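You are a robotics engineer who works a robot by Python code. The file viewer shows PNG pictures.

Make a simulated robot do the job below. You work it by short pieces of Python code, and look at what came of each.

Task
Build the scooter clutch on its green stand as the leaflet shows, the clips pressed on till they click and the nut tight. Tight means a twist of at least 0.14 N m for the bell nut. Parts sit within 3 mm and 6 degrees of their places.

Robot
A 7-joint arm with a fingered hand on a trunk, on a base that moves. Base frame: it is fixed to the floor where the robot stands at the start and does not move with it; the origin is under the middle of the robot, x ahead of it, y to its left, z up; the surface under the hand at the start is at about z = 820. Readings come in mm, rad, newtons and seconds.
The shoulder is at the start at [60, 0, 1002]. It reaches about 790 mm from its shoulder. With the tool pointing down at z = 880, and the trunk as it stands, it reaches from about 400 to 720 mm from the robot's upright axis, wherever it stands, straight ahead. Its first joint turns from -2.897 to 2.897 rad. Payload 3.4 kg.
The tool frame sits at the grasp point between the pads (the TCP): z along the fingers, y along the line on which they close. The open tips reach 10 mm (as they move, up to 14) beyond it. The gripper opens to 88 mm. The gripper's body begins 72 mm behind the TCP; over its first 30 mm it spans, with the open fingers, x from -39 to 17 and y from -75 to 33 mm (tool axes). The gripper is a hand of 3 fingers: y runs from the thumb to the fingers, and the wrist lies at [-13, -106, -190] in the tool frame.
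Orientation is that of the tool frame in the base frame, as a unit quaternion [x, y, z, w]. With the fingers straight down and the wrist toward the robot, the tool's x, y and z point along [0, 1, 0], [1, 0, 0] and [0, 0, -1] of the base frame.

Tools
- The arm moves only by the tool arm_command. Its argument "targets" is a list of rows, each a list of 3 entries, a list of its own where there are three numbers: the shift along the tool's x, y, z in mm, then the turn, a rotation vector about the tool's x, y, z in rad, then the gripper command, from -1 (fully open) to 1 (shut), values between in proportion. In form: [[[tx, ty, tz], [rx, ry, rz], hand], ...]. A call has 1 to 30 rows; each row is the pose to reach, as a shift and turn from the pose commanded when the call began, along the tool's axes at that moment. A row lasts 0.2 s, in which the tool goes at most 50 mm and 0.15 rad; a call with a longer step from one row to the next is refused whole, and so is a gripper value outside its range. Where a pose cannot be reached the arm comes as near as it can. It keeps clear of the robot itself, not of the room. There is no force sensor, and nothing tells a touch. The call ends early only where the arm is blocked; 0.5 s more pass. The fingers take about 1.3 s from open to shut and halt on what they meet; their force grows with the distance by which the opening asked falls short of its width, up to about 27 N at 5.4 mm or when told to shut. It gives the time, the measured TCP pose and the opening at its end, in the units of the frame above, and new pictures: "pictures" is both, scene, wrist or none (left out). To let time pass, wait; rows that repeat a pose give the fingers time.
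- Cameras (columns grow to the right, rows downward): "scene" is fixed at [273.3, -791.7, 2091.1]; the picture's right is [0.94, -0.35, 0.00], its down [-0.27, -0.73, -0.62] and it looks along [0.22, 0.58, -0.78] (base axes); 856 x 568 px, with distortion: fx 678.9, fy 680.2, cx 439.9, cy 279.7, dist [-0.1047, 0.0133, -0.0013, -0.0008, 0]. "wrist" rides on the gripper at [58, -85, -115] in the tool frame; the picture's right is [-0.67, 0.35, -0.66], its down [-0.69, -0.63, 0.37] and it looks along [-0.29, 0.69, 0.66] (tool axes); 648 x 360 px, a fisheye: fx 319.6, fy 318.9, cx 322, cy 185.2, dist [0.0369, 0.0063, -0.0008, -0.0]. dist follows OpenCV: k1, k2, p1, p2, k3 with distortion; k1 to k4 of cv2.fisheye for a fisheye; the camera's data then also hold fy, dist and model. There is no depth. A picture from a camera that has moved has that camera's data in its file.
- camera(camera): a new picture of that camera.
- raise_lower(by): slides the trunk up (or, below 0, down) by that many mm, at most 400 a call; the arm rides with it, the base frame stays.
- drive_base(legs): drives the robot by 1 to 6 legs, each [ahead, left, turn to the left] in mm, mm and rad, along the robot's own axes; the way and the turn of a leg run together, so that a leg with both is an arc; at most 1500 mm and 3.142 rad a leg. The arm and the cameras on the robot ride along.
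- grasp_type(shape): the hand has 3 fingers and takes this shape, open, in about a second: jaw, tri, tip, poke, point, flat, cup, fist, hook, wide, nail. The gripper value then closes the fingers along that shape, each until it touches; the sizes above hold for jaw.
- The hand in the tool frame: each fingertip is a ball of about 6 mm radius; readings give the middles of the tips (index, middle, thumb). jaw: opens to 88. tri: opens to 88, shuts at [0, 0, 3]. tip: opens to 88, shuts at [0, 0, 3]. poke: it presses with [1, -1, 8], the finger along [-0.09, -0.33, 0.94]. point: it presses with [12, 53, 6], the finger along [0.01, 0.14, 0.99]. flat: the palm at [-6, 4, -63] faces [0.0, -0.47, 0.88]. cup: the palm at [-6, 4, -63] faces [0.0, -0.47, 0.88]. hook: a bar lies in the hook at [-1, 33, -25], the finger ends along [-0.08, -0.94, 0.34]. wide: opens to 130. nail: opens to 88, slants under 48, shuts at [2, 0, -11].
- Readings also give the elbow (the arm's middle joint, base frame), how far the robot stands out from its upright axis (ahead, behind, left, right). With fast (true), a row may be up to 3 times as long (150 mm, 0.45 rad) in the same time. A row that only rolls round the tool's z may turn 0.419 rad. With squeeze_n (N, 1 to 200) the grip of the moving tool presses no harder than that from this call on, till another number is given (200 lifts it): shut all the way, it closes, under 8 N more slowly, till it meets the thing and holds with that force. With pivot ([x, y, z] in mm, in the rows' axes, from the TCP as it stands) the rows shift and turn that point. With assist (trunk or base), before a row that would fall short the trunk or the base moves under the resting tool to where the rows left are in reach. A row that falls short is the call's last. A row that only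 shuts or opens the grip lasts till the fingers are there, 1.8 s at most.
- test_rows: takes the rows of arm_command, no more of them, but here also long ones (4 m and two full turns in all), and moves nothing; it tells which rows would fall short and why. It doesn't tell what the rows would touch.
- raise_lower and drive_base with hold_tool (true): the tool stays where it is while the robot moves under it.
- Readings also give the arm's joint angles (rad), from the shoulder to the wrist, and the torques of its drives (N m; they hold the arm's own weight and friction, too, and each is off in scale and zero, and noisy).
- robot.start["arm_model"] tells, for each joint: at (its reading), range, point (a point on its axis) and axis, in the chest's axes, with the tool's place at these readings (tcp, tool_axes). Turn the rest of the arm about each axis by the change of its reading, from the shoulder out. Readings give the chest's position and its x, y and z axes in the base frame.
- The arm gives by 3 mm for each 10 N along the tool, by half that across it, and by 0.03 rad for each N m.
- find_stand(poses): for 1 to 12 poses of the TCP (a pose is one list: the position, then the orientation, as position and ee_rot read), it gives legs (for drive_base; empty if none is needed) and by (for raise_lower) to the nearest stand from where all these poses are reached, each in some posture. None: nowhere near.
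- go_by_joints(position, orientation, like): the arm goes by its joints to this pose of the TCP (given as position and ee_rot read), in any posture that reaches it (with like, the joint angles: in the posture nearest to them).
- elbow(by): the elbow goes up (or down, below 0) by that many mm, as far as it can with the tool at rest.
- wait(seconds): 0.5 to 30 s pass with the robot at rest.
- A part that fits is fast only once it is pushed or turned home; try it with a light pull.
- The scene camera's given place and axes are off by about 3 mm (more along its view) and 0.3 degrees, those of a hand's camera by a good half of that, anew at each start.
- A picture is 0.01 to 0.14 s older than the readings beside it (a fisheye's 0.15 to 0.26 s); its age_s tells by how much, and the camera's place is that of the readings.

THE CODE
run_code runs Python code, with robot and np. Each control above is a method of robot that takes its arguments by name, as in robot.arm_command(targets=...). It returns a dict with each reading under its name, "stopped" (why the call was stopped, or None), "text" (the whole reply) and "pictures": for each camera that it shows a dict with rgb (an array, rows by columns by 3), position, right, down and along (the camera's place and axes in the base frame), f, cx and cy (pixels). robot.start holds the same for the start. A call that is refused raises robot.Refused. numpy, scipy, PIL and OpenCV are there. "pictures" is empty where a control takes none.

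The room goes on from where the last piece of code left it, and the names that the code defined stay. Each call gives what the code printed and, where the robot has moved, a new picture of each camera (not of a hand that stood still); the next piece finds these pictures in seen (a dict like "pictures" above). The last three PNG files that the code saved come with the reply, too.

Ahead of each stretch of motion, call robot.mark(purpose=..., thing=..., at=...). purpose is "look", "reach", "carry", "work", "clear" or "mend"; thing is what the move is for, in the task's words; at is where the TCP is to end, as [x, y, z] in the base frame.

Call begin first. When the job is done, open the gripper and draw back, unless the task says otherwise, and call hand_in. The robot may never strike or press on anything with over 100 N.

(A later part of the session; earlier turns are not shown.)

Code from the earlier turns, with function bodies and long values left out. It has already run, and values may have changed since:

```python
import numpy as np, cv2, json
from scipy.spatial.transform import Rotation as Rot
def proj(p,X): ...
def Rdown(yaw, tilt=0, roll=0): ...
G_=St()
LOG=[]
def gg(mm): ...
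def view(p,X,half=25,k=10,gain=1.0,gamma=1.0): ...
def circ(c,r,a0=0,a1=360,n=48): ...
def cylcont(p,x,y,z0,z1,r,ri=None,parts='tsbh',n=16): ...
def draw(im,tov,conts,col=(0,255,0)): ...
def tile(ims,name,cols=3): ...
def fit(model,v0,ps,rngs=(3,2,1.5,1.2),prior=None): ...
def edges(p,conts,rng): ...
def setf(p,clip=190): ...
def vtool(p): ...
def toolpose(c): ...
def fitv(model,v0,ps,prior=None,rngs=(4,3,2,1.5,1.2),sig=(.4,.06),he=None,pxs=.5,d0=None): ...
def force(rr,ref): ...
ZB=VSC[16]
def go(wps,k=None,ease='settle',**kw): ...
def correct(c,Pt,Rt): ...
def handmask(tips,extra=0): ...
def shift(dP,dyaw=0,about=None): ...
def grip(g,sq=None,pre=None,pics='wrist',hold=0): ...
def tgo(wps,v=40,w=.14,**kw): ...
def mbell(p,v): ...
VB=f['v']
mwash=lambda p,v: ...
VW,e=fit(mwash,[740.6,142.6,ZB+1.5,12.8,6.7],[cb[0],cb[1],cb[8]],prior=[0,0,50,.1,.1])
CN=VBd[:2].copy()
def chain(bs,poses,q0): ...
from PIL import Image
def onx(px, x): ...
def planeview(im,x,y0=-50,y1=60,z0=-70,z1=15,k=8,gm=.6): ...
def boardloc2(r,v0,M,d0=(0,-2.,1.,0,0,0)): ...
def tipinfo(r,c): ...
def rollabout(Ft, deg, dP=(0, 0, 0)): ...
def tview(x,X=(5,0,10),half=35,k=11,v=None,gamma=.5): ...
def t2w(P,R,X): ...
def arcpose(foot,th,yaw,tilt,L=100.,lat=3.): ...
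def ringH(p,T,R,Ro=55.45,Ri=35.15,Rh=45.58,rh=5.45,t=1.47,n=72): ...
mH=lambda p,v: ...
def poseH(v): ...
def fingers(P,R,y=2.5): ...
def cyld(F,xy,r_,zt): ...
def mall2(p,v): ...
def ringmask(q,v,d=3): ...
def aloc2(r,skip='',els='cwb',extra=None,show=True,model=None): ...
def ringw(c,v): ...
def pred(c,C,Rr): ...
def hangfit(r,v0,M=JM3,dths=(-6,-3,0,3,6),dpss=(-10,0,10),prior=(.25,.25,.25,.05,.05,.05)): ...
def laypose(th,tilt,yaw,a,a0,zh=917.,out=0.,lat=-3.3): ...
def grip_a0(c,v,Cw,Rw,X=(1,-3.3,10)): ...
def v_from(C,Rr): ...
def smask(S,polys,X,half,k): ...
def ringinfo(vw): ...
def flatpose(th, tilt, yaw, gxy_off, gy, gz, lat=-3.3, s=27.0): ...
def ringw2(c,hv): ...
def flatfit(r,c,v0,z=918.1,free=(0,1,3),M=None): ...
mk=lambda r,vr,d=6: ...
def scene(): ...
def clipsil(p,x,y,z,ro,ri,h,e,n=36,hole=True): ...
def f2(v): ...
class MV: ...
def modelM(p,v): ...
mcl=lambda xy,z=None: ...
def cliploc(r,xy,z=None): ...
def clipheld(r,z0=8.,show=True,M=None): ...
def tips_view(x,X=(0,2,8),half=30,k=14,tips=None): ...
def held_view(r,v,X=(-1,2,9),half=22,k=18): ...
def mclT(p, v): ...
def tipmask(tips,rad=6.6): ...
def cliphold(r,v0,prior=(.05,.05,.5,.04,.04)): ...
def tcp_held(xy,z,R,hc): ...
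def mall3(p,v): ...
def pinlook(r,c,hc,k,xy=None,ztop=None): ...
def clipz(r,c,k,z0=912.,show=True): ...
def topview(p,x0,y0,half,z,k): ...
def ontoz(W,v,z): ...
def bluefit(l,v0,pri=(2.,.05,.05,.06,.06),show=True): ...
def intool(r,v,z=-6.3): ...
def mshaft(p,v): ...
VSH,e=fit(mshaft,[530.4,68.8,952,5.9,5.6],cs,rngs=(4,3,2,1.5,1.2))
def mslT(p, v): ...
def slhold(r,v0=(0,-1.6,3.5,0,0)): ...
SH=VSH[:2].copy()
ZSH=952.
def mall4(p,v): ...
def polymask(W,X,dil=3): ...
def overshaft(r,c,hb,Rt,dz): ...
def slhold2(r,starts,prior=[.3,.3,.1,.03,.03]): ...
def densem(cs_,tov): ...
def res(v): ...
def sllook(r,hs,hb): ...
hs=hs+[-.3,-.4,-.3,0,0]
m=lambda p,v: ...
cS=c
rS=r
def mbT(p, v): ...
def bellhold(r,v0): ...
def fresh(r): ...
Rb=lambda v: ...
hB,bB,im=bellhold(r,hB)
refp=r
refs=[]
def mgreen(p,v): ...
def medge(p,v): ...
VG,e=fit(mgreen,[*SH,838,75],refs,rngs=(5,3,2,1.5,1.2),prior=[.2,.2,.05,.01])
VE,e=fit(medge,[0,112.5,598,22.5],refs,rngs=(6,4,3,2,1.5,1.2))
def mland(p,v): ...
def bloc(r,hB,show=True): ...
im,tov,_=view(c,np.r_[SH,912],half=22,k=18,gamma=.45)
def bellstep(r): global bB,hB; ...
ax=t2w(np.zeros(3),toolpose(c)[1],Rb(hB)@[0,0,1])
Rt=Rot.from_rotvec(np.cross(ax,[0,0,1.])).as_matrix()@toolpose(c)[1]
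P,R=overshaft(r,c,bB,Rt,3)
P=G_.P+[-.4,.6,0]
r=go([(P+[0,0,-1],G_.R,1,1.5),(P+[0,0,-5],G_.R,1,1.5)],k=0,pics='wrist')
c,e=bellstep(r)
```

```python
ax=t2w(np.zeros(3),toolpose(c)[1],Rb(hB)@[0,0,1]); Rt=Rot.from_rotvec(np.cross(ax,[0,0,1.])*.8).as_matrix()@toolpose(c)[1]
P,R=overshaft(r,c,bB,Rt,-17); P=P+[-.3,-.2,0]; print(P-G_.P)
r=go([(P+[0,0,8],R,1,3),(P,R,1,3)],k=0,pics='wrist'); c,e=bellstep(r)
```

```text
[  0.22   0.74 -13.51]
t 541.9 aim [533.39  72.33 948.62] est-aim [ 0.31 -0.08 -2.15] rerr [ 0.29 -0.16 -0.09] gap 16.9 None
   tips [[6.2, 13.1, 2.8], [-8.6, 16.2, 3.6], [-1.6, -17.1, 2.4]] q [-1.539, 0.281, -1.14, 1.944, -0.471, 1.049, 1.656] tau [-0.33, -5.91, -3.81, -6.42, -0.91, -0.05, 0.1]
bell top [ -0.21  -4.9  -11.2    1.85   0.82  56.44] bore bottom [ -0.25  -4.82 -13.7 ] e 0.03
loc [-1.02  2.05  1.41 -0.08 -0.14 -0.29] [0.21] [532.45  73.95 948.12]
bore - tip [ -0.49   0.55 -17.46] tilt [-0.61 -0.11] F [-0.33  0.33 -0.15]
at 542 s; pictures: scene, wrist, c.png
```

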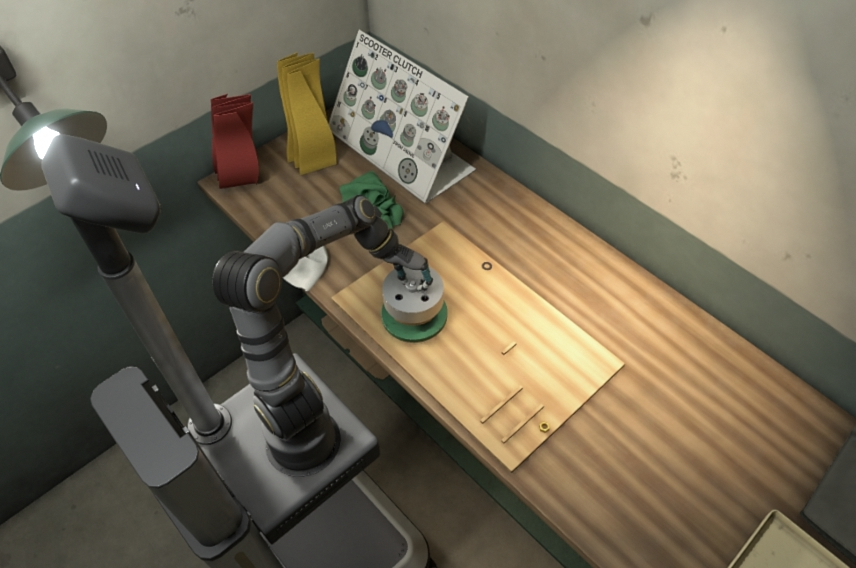

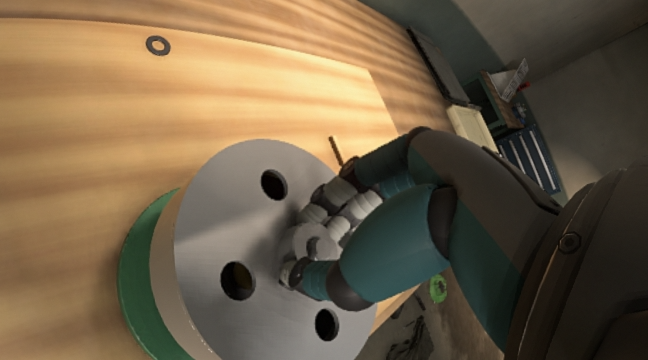

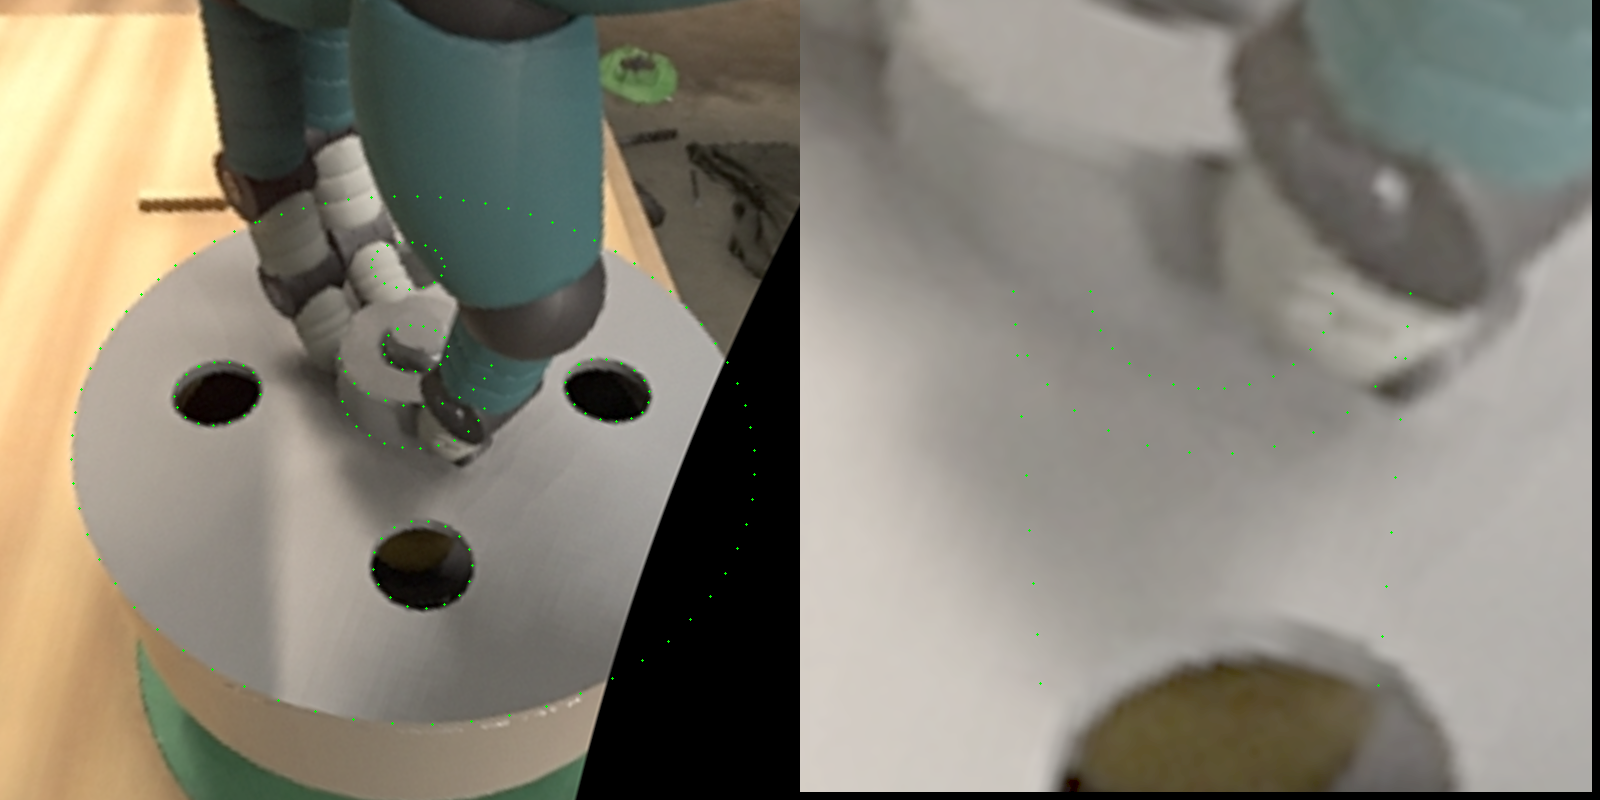

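```python
r=go([(G_.P+[.3,-.4,-10],G_.R,1,4),(G_.P+[.3,-.4,-15.5],G_.R,1,2)],k=0,pics='wrist'); c,e=bellstep(r)
```

```text
t 543.8 aim [533.69  71.93 933.12] est-aim [ 0.31 -0.38  3.42] rerr [ 0.14 -0.11 -0.09] gap 16.6 None
   tips [[5.6, 14.0, 2.9], [-8.3, 16.5, 2.6], [1.9, -16.3, 3.3]] q [-1.515, 0.311, -1.122, 1.962, -0.454, 1.011, 1.662] tau [-0.38, -5.24, -2.49, -4.01, -0.2, -0.14, -0.02]
bell top [ -0.76  -3.88 -11.03   0.83   0.72  51.32] bore bottom [ -0.79  -3.84 -13.53] e 0.04
loc [-0.8   1.77  0.19 -0.05 -0.03 -0.29] [0.25] [532.75  73.03 936.85]
bore - tip [ -0.09   0.76 -28.59] tilt [0.04 0.75] F [0.   0.08 7.64]
at 544 s; pictures: scene, wrist, c.png
```

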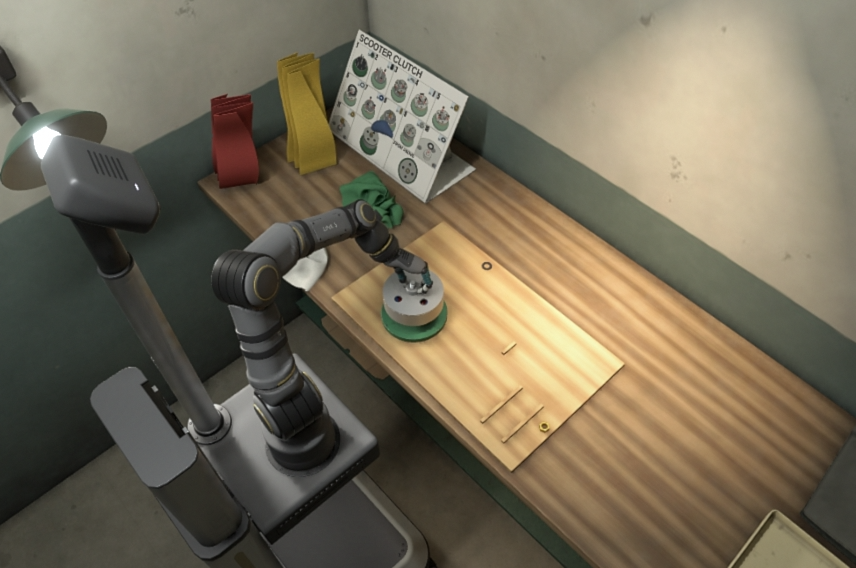

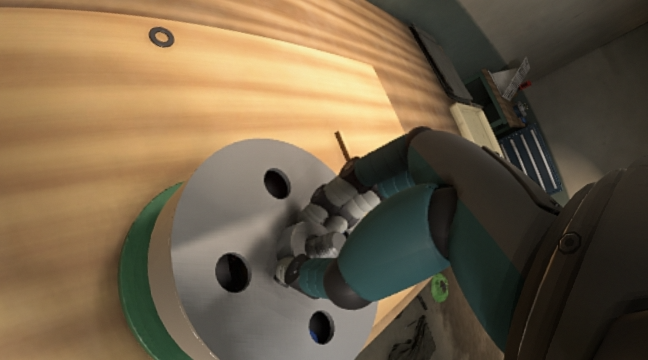

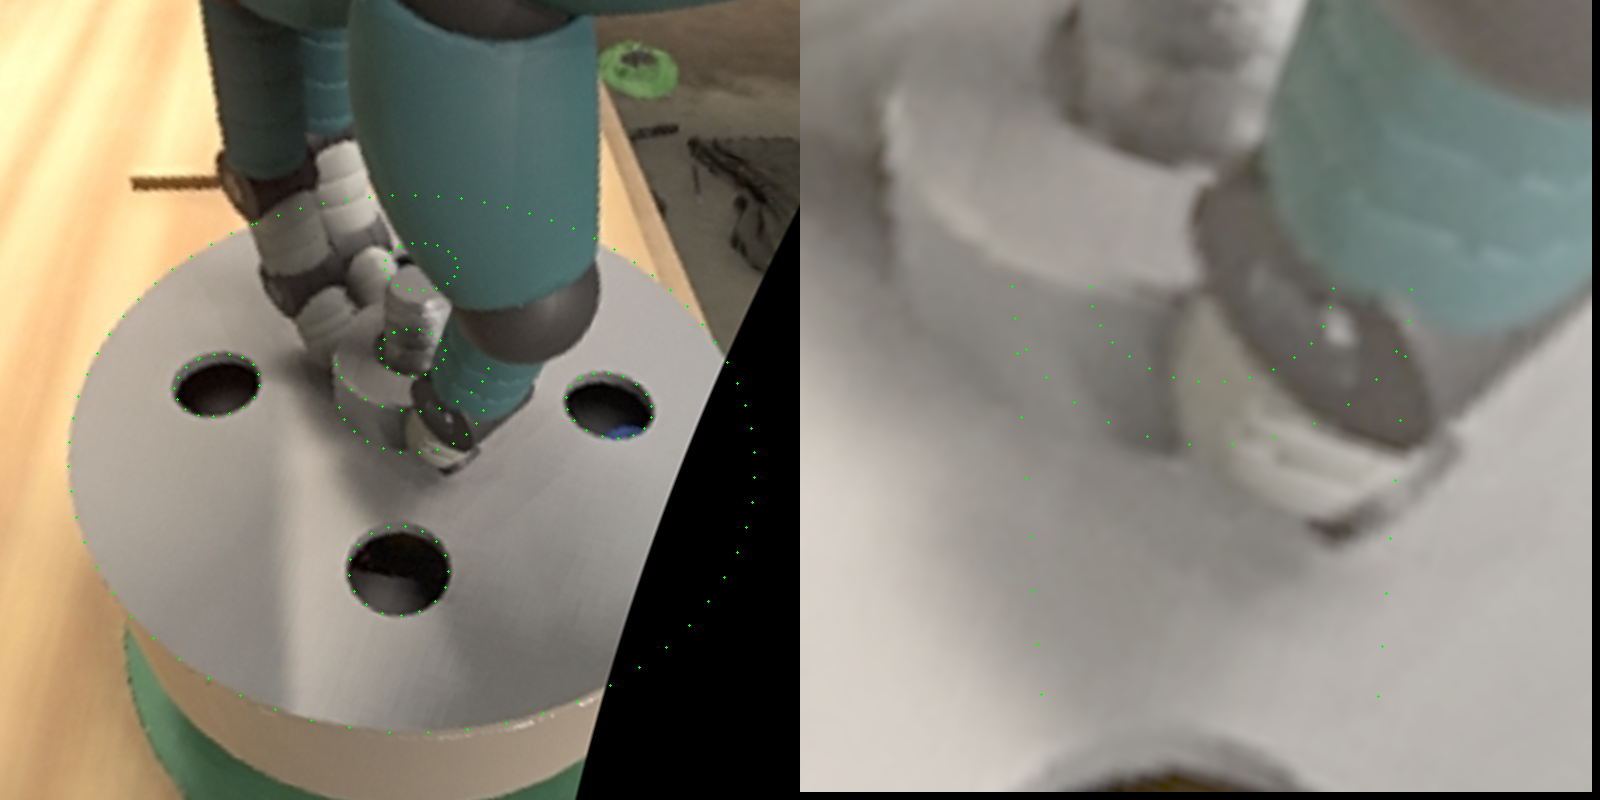

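```python
Pe,Re=toolpose(c); ctr=G_.P+t2w(np.zeros(3),Re,bB)
P,R=shift([0,0,2.2],6.2,about=ctr)
r=go([(P,R,1,1.5)],w=.05,k=0,pics=None,ease=False)
robot.mark(purpose='clear',thing='bell',at=(G_.P+[0,0,35]).round(1).tolist())
r=go([(G_.P+[0,0,.3],G_.R,gg(38),.15),(G_.P+[0,0,10],G_.R,gg(40),8),(G_.P+[0,0,35],G_.R,gg(44),15)],k=.4,pics='wrist',squeeze_n=200)
q=r['W']; X=np.vstack([circ((*SH,z),67,0,359,60) for z in(925,885)])
c=aloc2(r,extra=polymask(q,X,3),model=mland,show=False); c['mask']=handmask(r['fingertips'],2); c['mask'][-3:]=1
def mbW(p,v):
    R=Rb(v); C=np.array(v[:3]); pl={'position':R.T@(p['position']-C)}
    return [X@R.T+C for X in mbell(pl,[0,0,0,VB[3],VB[4],VB[5],VB[6],VB[7],v[5],VB[9]])]
vb,e=fit(mbW,[*SH,925,0,0,22.5],[c],rngs=(6,4,3,2,1.5,1.2),prior=[.1,.1,.1,.05,.05,.01]); print('bell',vb,e)
im,tov,_=view(c,np.r_[SH,925],half=80,k=5,gamma=.8); draw(im,tov,mbW(c,vb))
im2,tov,_=view(c,np.r_[SH,940],half=25,k=16,gamma=.7); draw(im2,tov,mbW(c,vb)+mshaft(c,VSH)[:3]); tile([im,im2],'c.png',2)
```

```text
t 544.9 aim [533.34  72.22 935.32] est-aim [-0.34  1.18  1.08] rerr [ 0.25 -0.19 -0.13] gap 16.7 None
   tips [[5.6, 14.0, 2.9], [-8.3, 16.5, 2.6], [-0.6, -16.7, 2.5]] q [-1.559, 0.241, -1.143, 2.011, -0.538, 0.956, 1.634] tau [-0.42, -5.01, -3.32, -4.56, -0.58, 0.16, -0.02]
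t 547.7 aim [533.34  72.22 970.32] est-aim [ 0.61 -0.16 -0.27] rerr [ 0.25 -0.19 -0.13] gap 42.9 None
   tips [[4.3, 26.8, 3.1], [-8.6, 28.7, 3.9], [0.2, -29.3, 2.0]] q [-1.607, 0.143, -1.169, 1.955, -0.6, 1.075, 1.621] tau [-0.32, -3.21, -1.58, -4.66, -0.34, -0.07, 0.0]
loc [ 0.71  0.8  -0.52 -0.19 -0.04 -0.18] [0.19] [534.43  72.35 969.87]
bell [531.06  68.09 924.59  -0.49  -0.18  25.71] 0.09709924581473775
at 548 s; pictures: scene, wrist, c.png
```

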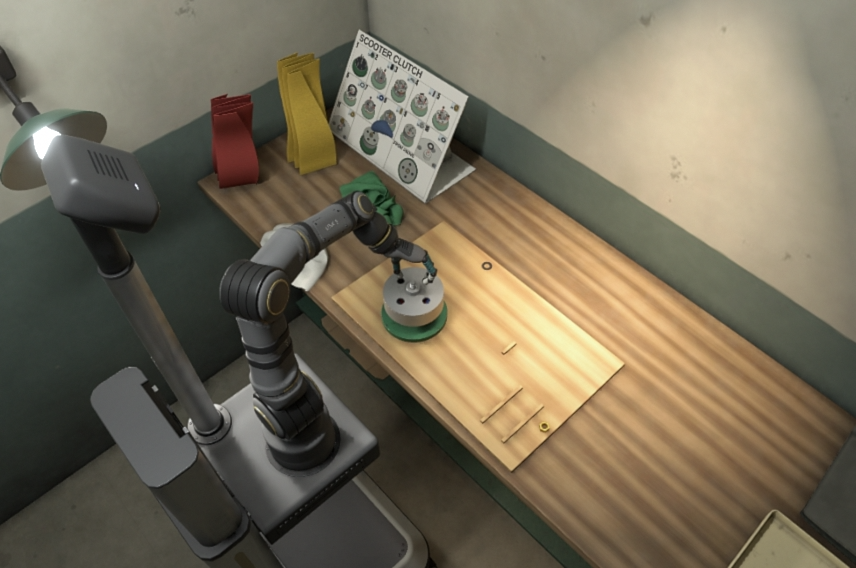

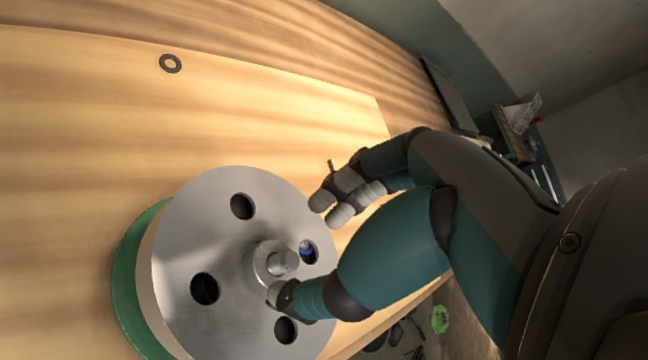

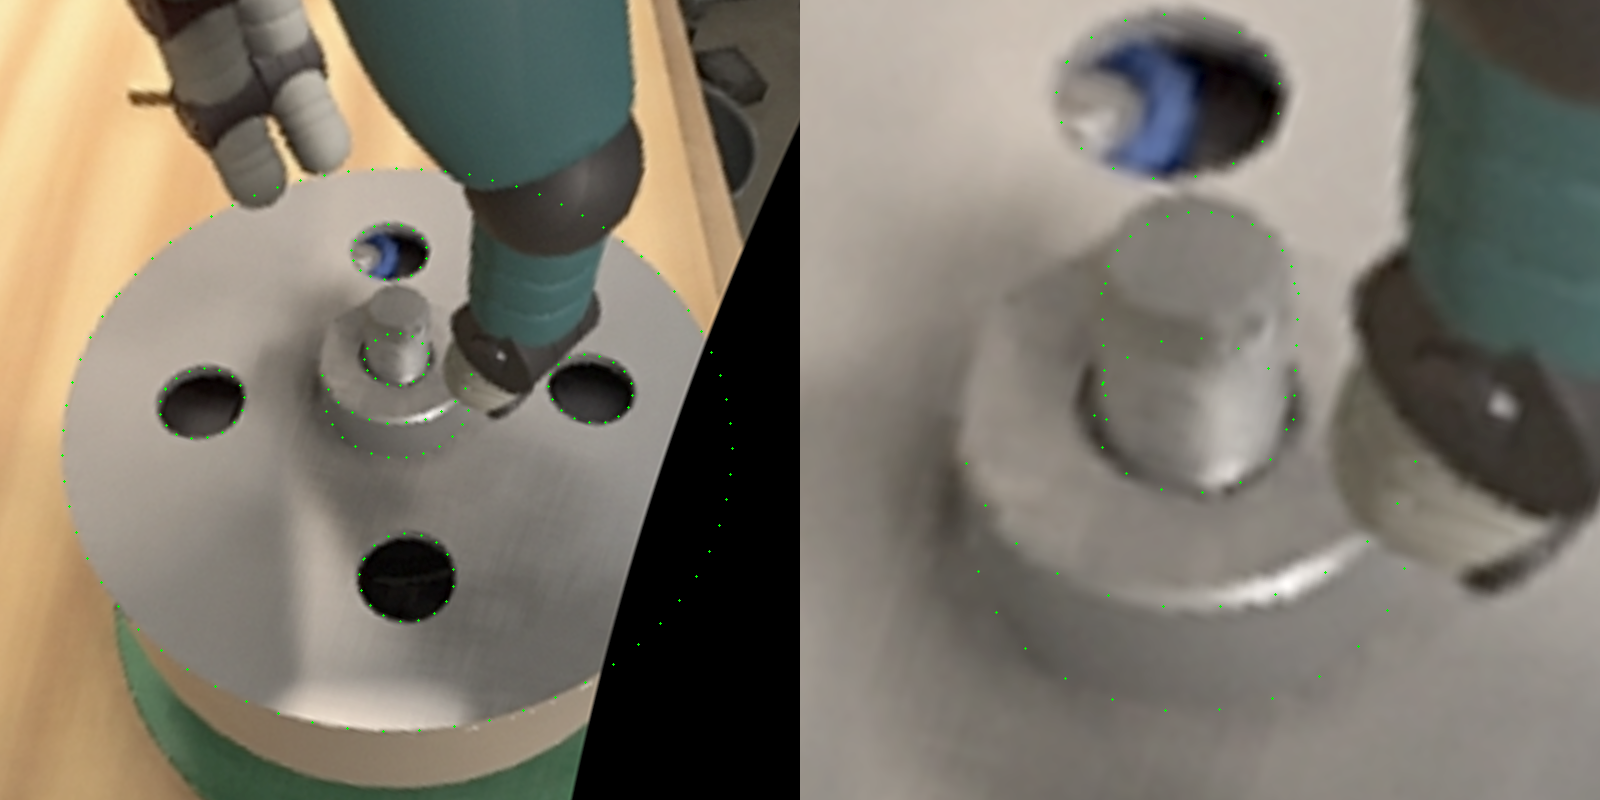

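```python
vs_,e=fit(lambda p,v:mshaft(p,[v[0],v[1],952,5.9,5.9])[:3],[531,68.2],[c],rngs=(3,2,1.5,1.2)); print(vs_,e)
VB2=vb.copy(); VB2[:2]=SH+np.clip(vb[:2]-vs_,-.45,.45); print(VB2)
Rt=Rdown(-35,3); Pw=np.r_[VW[:2],833.3]-Rt@np.array([1.3,-.8,-6.3])
robot.mark(purpose='reach',thing='washer',at=Pw.round(1).tolist())
r=tgo([(G_.P+[70,25,0],Rt,gg(55)),(Pw+[-30,-10,70],Rt,gg(70)),(Pw+[0,0,30],Rt,gg(80),20)],v=42)
rj=robot.grasp_type(shape='nail'); G_.g=-1; G_.last=rj; print(rj['fingertips'],rj['position'])
def wloc(r,xy,z=834.8,zp=.6):
    W=r['W']; W['mask']=handmask(r['fingertips'],2); setf(W,255)
    m=lambda p,v: mwash(p,[v[0],v[1],v[2],12.71,6.11])
    v,e=fit(m,[xy[0],xy[1],z],[W],rngs=(8,6,4,3,2,1.5,1.2),prior=[.01,.01,zp]); Pe,Re=toolpose(W); print('washer',v,'e %.2f'%e,'in tool',Re.T@(v-Pe))
    im,tov,_=view(W,v,half=32,k=13,gamma=.7); draw(im,tov,m(W,v)); Image.fromarray(im).save('b.png'); return v
vw=wloc(r,VW[:2]); rw=r
```

```text
[531.    68.13] 0.01748690069178387
[530.05  69.12 924.59  -0.49  -0.18  25.71]
t 550.7 aim [740.42 141.18 857.05] est-aim [ 0.7  -1.38 -1.14] rerr [-0.24  0.02 -0.08] gap 80.0 None
   tips [[5.1, 45.9, 2.9], [-8.4, 45.9, 4.2], [-0.3, -46.8, 1.8]] q [-0.613, 1.136, -0.738, 0.874, -0.019, 1.058, 1.326] tau [0.12, -16.68, -5.06, -3.94, -0.37, -0.16, -0.06]
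[[0.5, 47.3, 2.1], [-7.6, -2.9, -37.8], [0.1, -50.0, 0.8]] [742.0, 139.8, 856.5]
washer [740.25 146.73 838.14] e 0.22 in tool [ 5.24 -5.65 17.46]
at 552 s; pictures: scene, wrist, b.png
```

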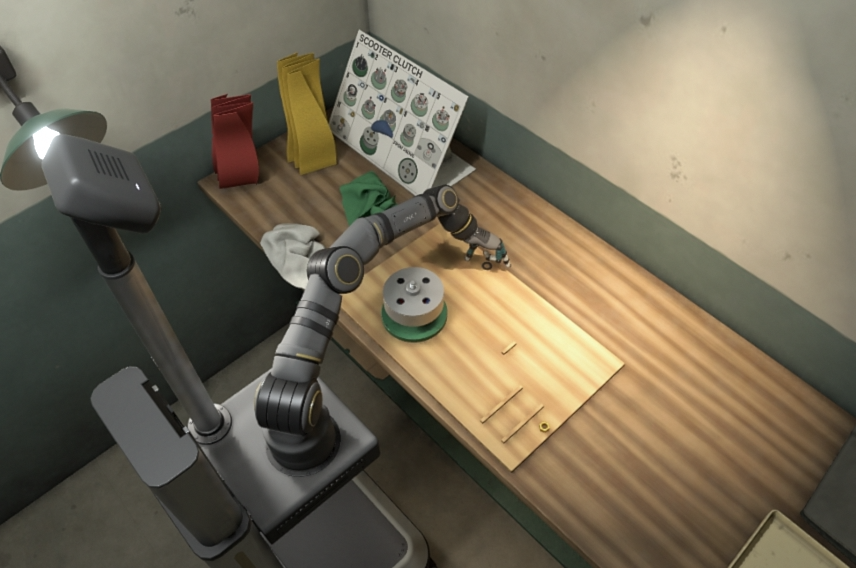

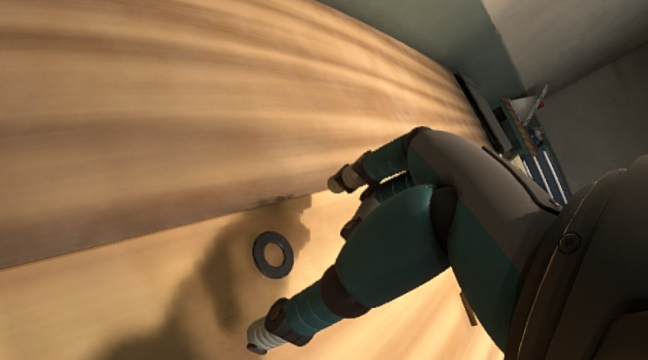

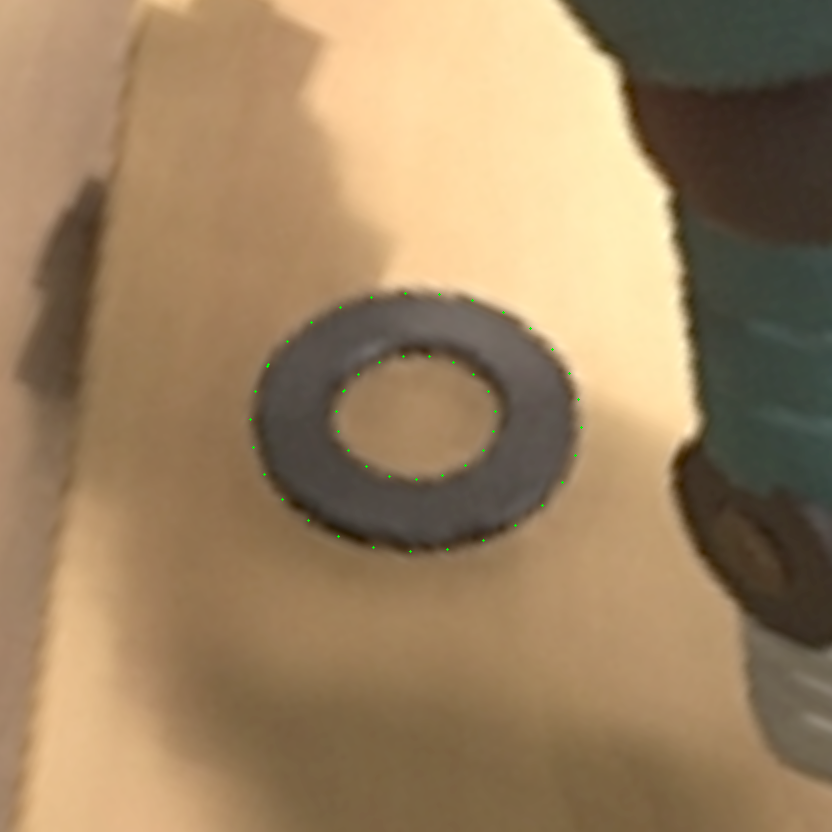

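```python
W=r['W']; m=lambda p,v: mwash(p,[v[0],v[1],834.,v[2],v[3]])
v,e=fit(m,[*ontoz(W,vw,834.)[:2],12.5,6.3],[W],rngs=(2,1.5,1.2)); print(v,e); WR=v[2:].copy()
def wloc(r,xy,z=834.,zp=.6):
    W=r['W']; W['mask']=handmask(r['fingertips'],1); setf(W,255)
    m=lambda p,v: mwash(p,[v[0],v[1],v[2],*WR])
    v,e=fit(m,[xy[0],xy[1],z],[W],rngs=(6,4,3,2,1.5,1.2),prior=[.01,.01,zp]); Pe,Re=toolpose(W); print('washer',v,'e %.2f'%e,'in tool',Re.T@(v-Pe))
    im,tov,_=view(W,v,half=32,k=13,gamma=.7); draw(im,tov,m(W,v)); Image.fromarray(im).save('b.png'); return v
Rt=Rdown(-35,3.5); Pw=np.r_[v[:2],833.3]-Rt@np.array([1.5,-.8,-6.3]); P,R=correct(W,Pw,Rt); print(P-G_.P)
r=go([(P+[0,0,24],R,gg(60),3),(P+[0,0,18],R,gg(36),2),(P+[0,0,6],R,gg(36),5)],k=.5,pics='wrist'); refh=r
vw=wloc(r,v[:2])
```

```text
[741.55 143.68  13.15   6.36] 0.2255546144690514
[  0.54   1.97 -28.85]
t 555.9 aim [741.45 142.19 833.4 ] est-aim [0.31 0.96 0.56] rerr [ 0.24 -0.04  0.02] gap 36.4 None
   tips [[0.5, 23.7, -10.6], [-7.3, -3.2, -38.9], [0.9, -23.7, -12.2]] q [-0.618, 1.176, -0.737, 0.878, -0.019, 1.019, 1.363] tau [-0.68, -16.64, -5.47, -3.74, -0.37, -0.19, 0.04]
washer [740.54 143.89 832.98] e 0.22 in tool [-0.1  -1.48  0.9 ]
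at 556 s; pictures: scene, wrist, b.png
```

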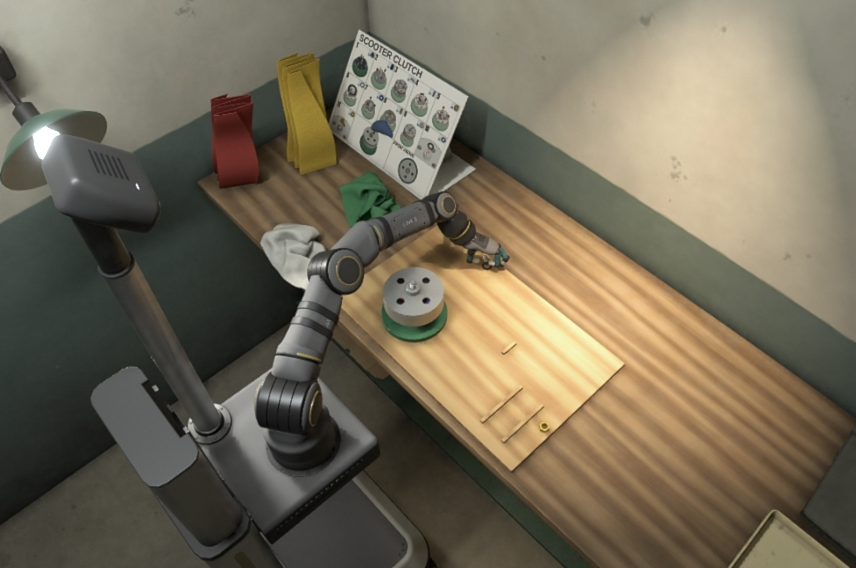

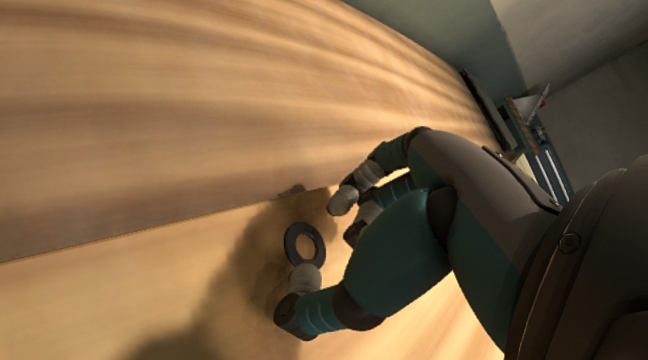

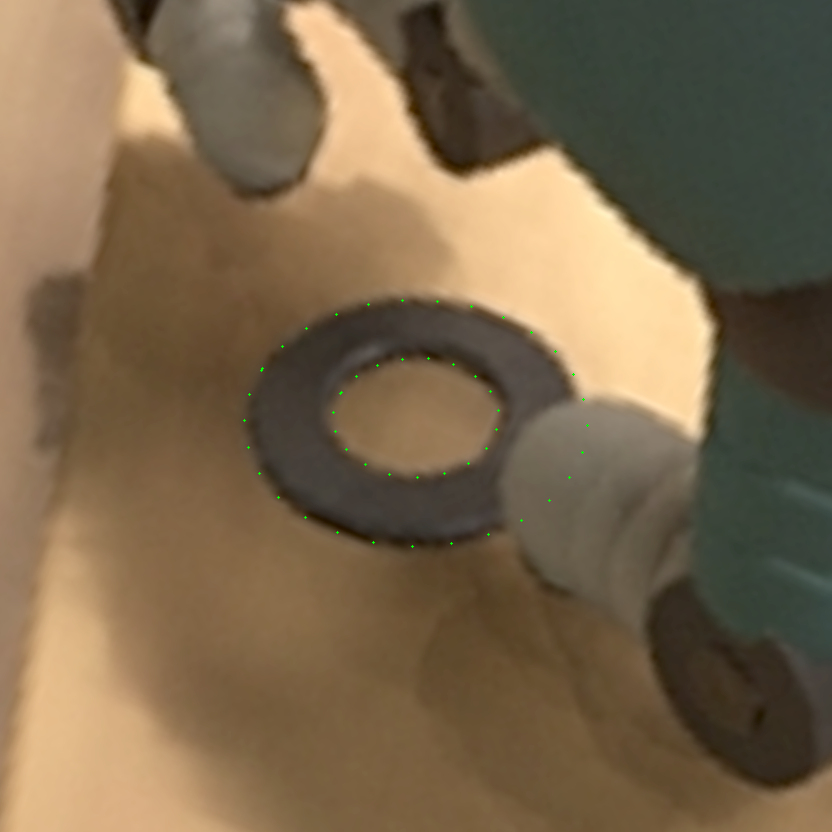

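```python
W=r['W']; m=lambda p,v: clipsil(p,v[0],v[1],833.,v[2],v[3],v[4],.4)
v,e=fit(m,[*ontoz(W,vw,834.)[:2],12.8,6.6,1.8],[W,rw['W']][:1],rngs=(2,1.5,1.2)); print(v,e)
WS=dict(ro=v[2],ri=v[3],h=max(v[4],1.),e=.4)
def wloc(r,xy,z=833.,zp=2):
    W=r['W']; W['mask']=handmask(r['fingertips'],1); setf(W,255)
    m=lambda p,v: clipsil(p,v[0],v[1],v[2],**WS)
    v,e=fit(m,[xy[0],xy[1],z],[W],rngs=(6,4,3,2,1.5,1.2),prior=[.01,.01,zp]); Pe,Re=toolpose(W); print('washer',v,'e %.2f'%e,'in tool',Re.T@(v-Pe),intool(r,v))
    im,tov,_=view(W,v,half=32,k=13,gamma=.7); draw(im,tov,m(W,v)); Image.fromarray(im).save('b.png'); return v
Pw=np.r_[v[:2],833.]-Rt@np.array([1.6,-.8,-6.3]); P,R=correct(W,Pw,Rt); print(P-G_.P)
r=go([(P+[0,0,4],R,gg(36),2.5),(P+[0,0,-1.5],R,gg(36),2.5)],k=0,pics='wrist'); print(force(r,refh))
vw=wloc(r,v[:2])
```

```text
[740.31 144.64  12.69   6.51   1.53] 0.08785202111096035
[-1.4 -0.5 -7.2]
t 557.9 aim [740.21 142.17 824.98] est-aim [-0.05 -0.15  3.08] rerr [ 0.02 -0.07  0.02] gap 36.3 None
   tips [[0.9, 24.0, -9.8], [-7.3, -3.2, -38.9], [0.9, -23.7, -12.2]] q [-0.616, 1.189, -0.733, 0.876, -0.019, 1.016, 1.368] tau [-0.62, -12.26, -2.25, -1.93, 0.22, -0.06, -0.14]
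[-0.24 -0.28  8.27]
washer [740.72 143.66 833.65] e 0.13 in tool [ 1.67 -0.14 -5.62] [ 2.03 -0.67 -6.3 ]
at 558 s; pictures: scene, wrist, b.png
```

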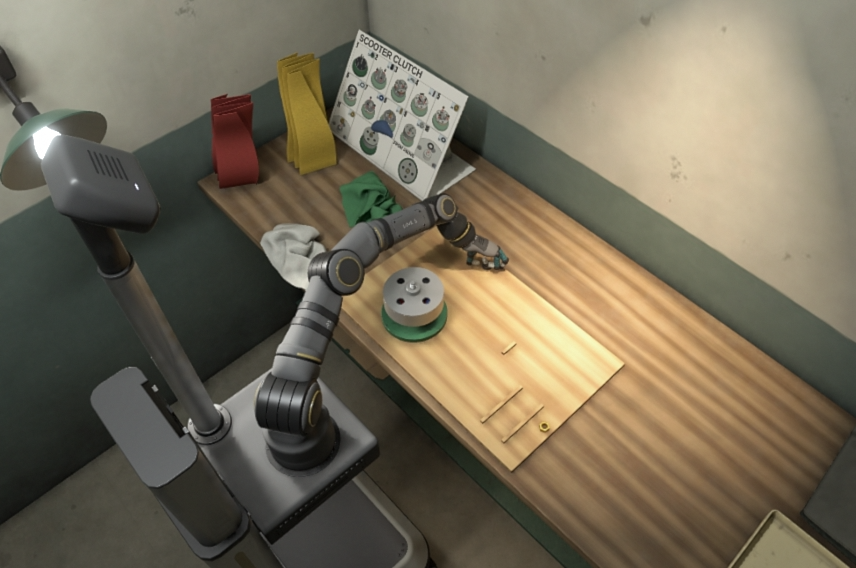

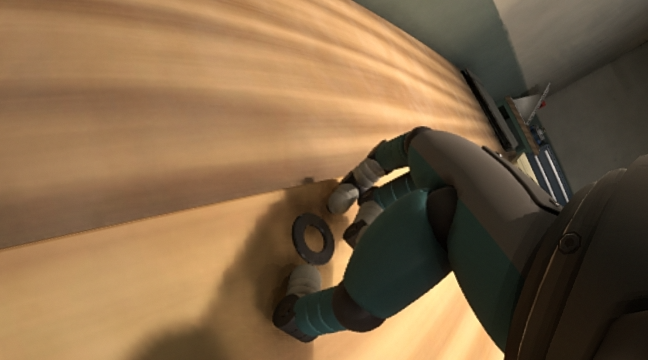

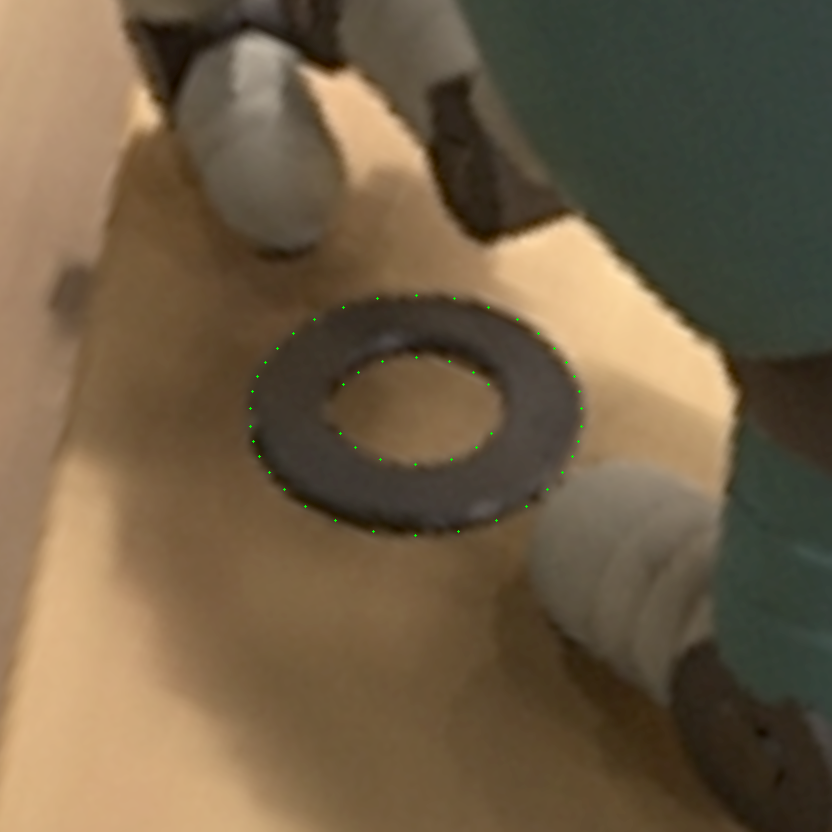

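```python
r1=grip(1,sq=5,hold=2,pre=[0,0,.5])
def mwT(p,v):
    R=Rb(v); C=np.array(v[:3])+[0,0,WS['h']/2]; pl={'position':R.T@(p['position']-C)}
    return [X@R.T+C for X in clipsil(pl,0,0,-WS['h']/2,**WS)]
def washhold(r,v0,prior=(.3,.05,.1,.02,.02)):
    q=vtool(r['W']); q['mask']=tipmask(r['fingertips']); best=None
    for d in((0,0,0,0,0),(0,0,2,0,0),(0,0,-1.5,0,0),(0,1.5,0,0,0),(0,-1.5,0,0,0),(0,0,0,8,0),(0,0,0,-8,0),(0,0,0,0,8),(0,0,0,0,-8)):
        v,e=fit(mwT,np.array(v0,float)+d,[q],rngs=(4,3,2,1.5,1.2),prior=prior)
        E,N,Wt=edges(q,mwT(q,v),1.5); res=((proj(q,np.vstack(mwT(q,v)))-E)*N).sum(1); sc=(Wt*(abs(res)<.35)).sum()
        if best is None or sc>best[0]: best=(sc,v)
    v=best[1]; print('held',v,'sc %.1f'%best[0]); im,tov,_=view(q,[-1,2,7],half=26,k=15,gamma=.6); draw(im,tov,mwT(q,v)); return v,im
t=np.array(r1['fingertips']); v1,i1=washhold(r1,((t[0,1]+t[2,1])/2,2,6,0,3.5))
if 14<r1['finger_gap']<27:
    robot.mark(purpose='carry',thing='washer',at=[530.,69.,932.])
    r=go([(G_.P+[0,0,14],G_.R,1,6)],k=.4,pics='wrist'); hw,i2=washhold(r,v1); tile([i1,i2],'c.png',2)
else: Image.fromarray(i1).save('c.png')
```

```text
t 559.9 gap 20.0 tips [[2.6, 14.8, -10.2], [-7.4, -3.2, -45.7], [2.1, -18.5, -11.7]] None
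held [-2.52  3.9   7.61  0.93  3.37] sc 29.8
t 561.7 aim [740.21 142.17 839.48] est-aim [0.35 0.64 0.18] rerr [-0.03  0.03  0.02] gap 1.7 None
   tips [[4.0, 3.8, -10.1], [-7.4, -3.6, -39.4], [1.7, -10.6, -11.5]] q [-0.621, 1.164, -0.738, 0.88, -0.024, 1.033, 1.356] tau [-0.28, -16.02, -5.11, -3.88, -0.32, -0.15, 0.0]
held [-2.53  9.7  12.15 15.41  5.61] sc 5.2
at 562 s; pictures: scene, wrist, c.png
```

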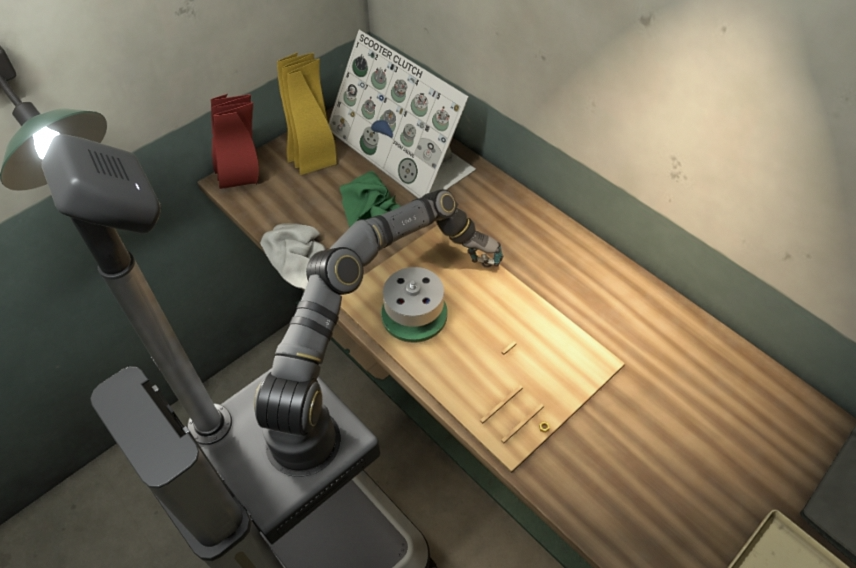

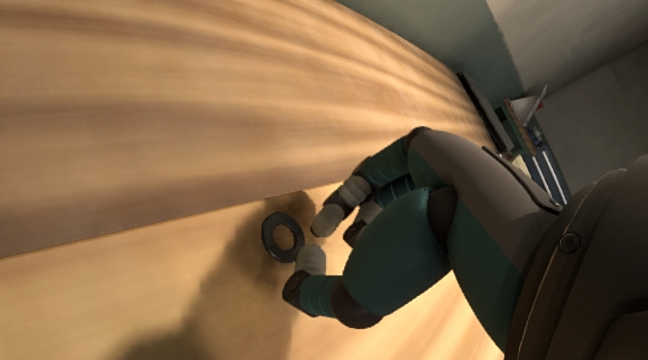

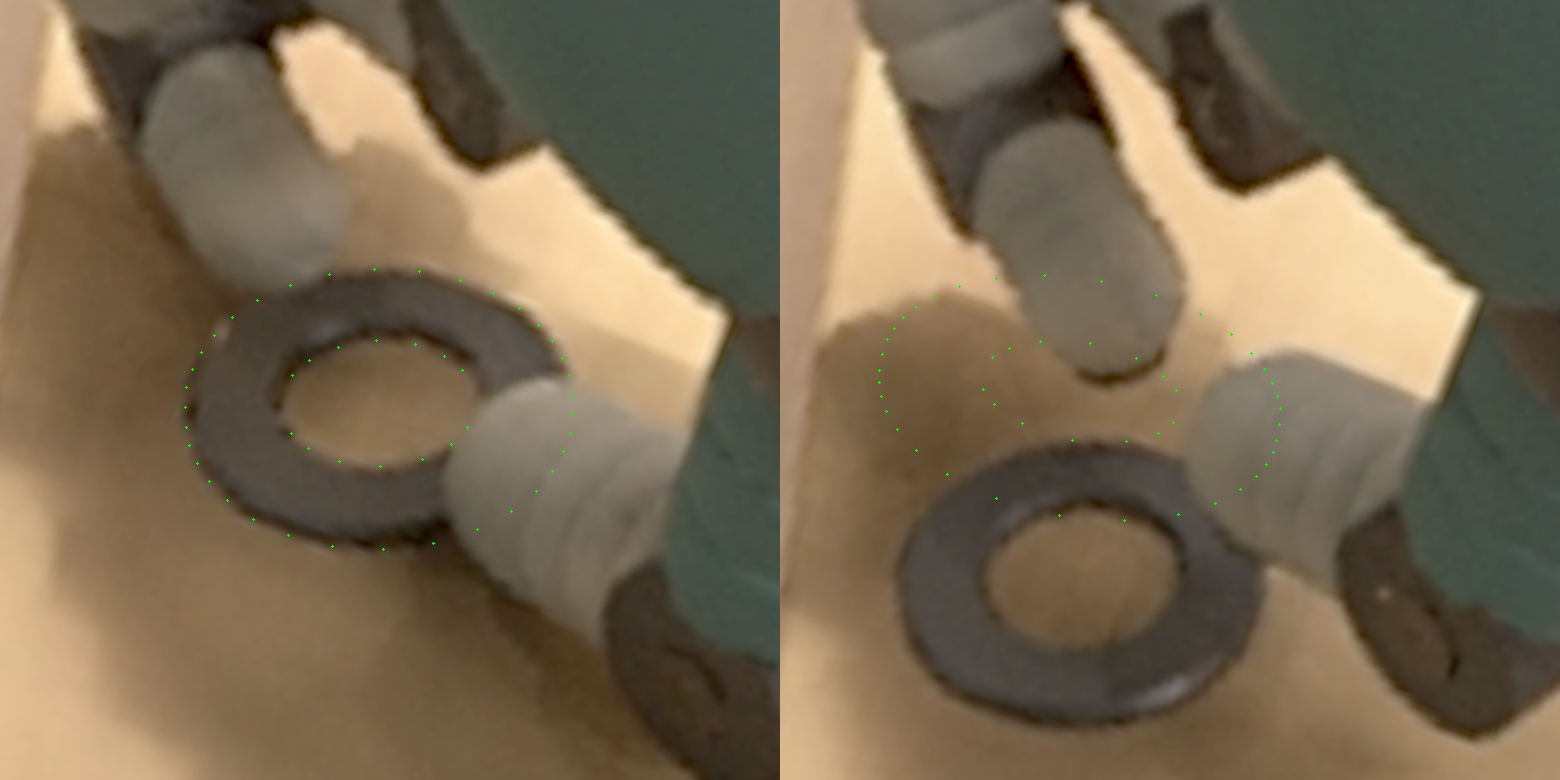

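```python
ls=LOG[-4:]
ims=[]
for l in ls[:3]:
    q=vtool(l['W']); t=np.array(l['fingertips']); print(l['clock'],t.tolist())
for X in([24,1,8],[-24,1,9]):
    row=[]
    for l in ls[:2]:
        q=vtool(l['W']); im,tov,_=view(q,X,half=12,k=20,gamma=.6); row.append(im)
    g=[cv2.GaussianBlur(cv2.cvtColor(i,cv2.COLOR_RGB2GRAY).astype(np.float32),(0,0),4) for i in row]
    row.append(np.dstack([g[0],g[1],g[1]]).clip(0,255).astype(np.uint8)); ims+=row
tile(ims,'c.png',3)
```

```text
555.9 [[0.5, 23.7, -10.6], [-7.3, -3.2, -38.9], [0.9, -23.7, -12.2]]
557.9 [[0.9, 24.0, -9.8], [-7.3, -3.2, -38.9], [0.9, -23.7, -12.2]]
559.9 [[2.6, 14.8, -10.2], [-7.4, -3.2, -45.7], [2.1, -18.5, -11.7]]
at 562 s; pictures: c.png
```

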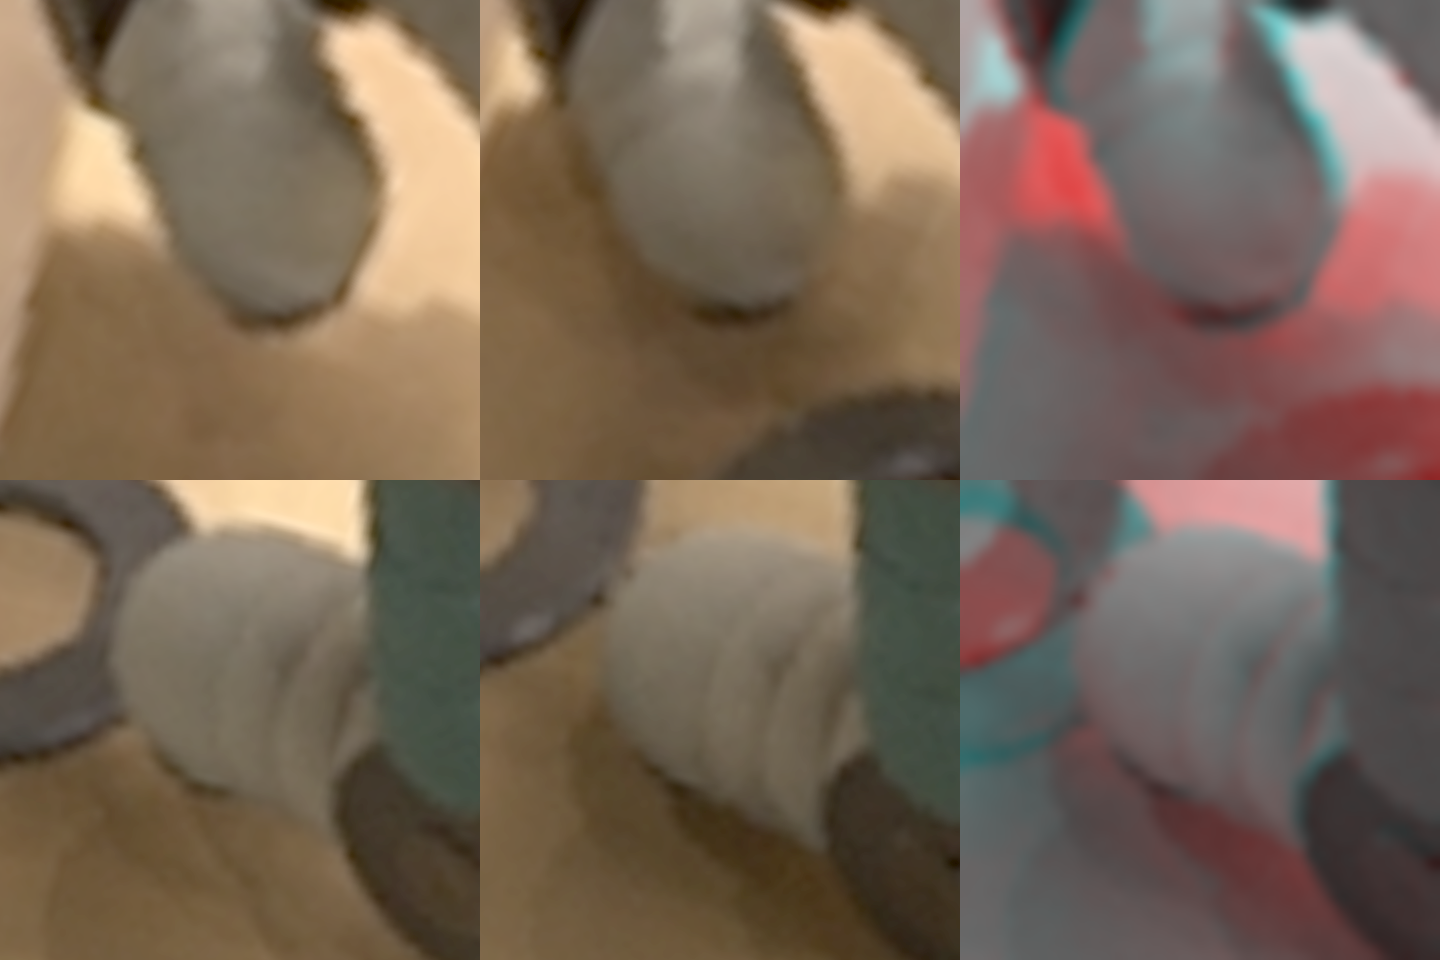

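```python
Pe,Re=toolpose(r['W']); vw=wloc(r,(Pe+Re@np.array([6,0,6]))[:2],z=833.3)
Rt=Rdown(-35,2.5); Pw=ontoz(r['W'],vw,833.3)-Rt@np.array([1.1,-.5,-6.3]); P,R=correct(r['W'],Pw,Rt); print(P-G_.P)
robot.mark(purpose='mend',thing='washer: grip it again, centred',at=P.round(1).tolist())
r=go([(P+[0,0,9],R,gg(28),1),(P+[0,0,3.5],R,gg(28),2)],k=.5,pics='wrist',squeeze_n=200); refh=r
vw=wloc(r,vw[:2],z=833.3)
```

```text
washer [740.22 147.45 833.3 ] e 0.04 in tool [ 3.63 -3.33  6.16] [  9.25 -11.78  -6.3 ]
[ -0.33   3.3  -12.64]
t 564.1 aim [740.02 145.72 830.42] est-aim [0.81 1.22 1.11] rerr [-0.02 -0.01 -0.16] gap 28.1 None
   tips [[1.0, 19.6, -9.8], [-6.9, -2.5, -38.3], [1.9, -20.4, -11.3]] q [-0.602, 1.19, -0.723, 0.843, -0.012, 1.04, 1.358] tau [-0.16, -15.89, -4.86, -3.61, -0.33, -0.21, -0.03]
washer [740.33 147.04 833.29] e 0.07 in tool [-0.2  -0.38 -1.79] [ 2.13 -3.77 -6.3 ]
at 564 s; pictures: scene, wrist, b.png
```

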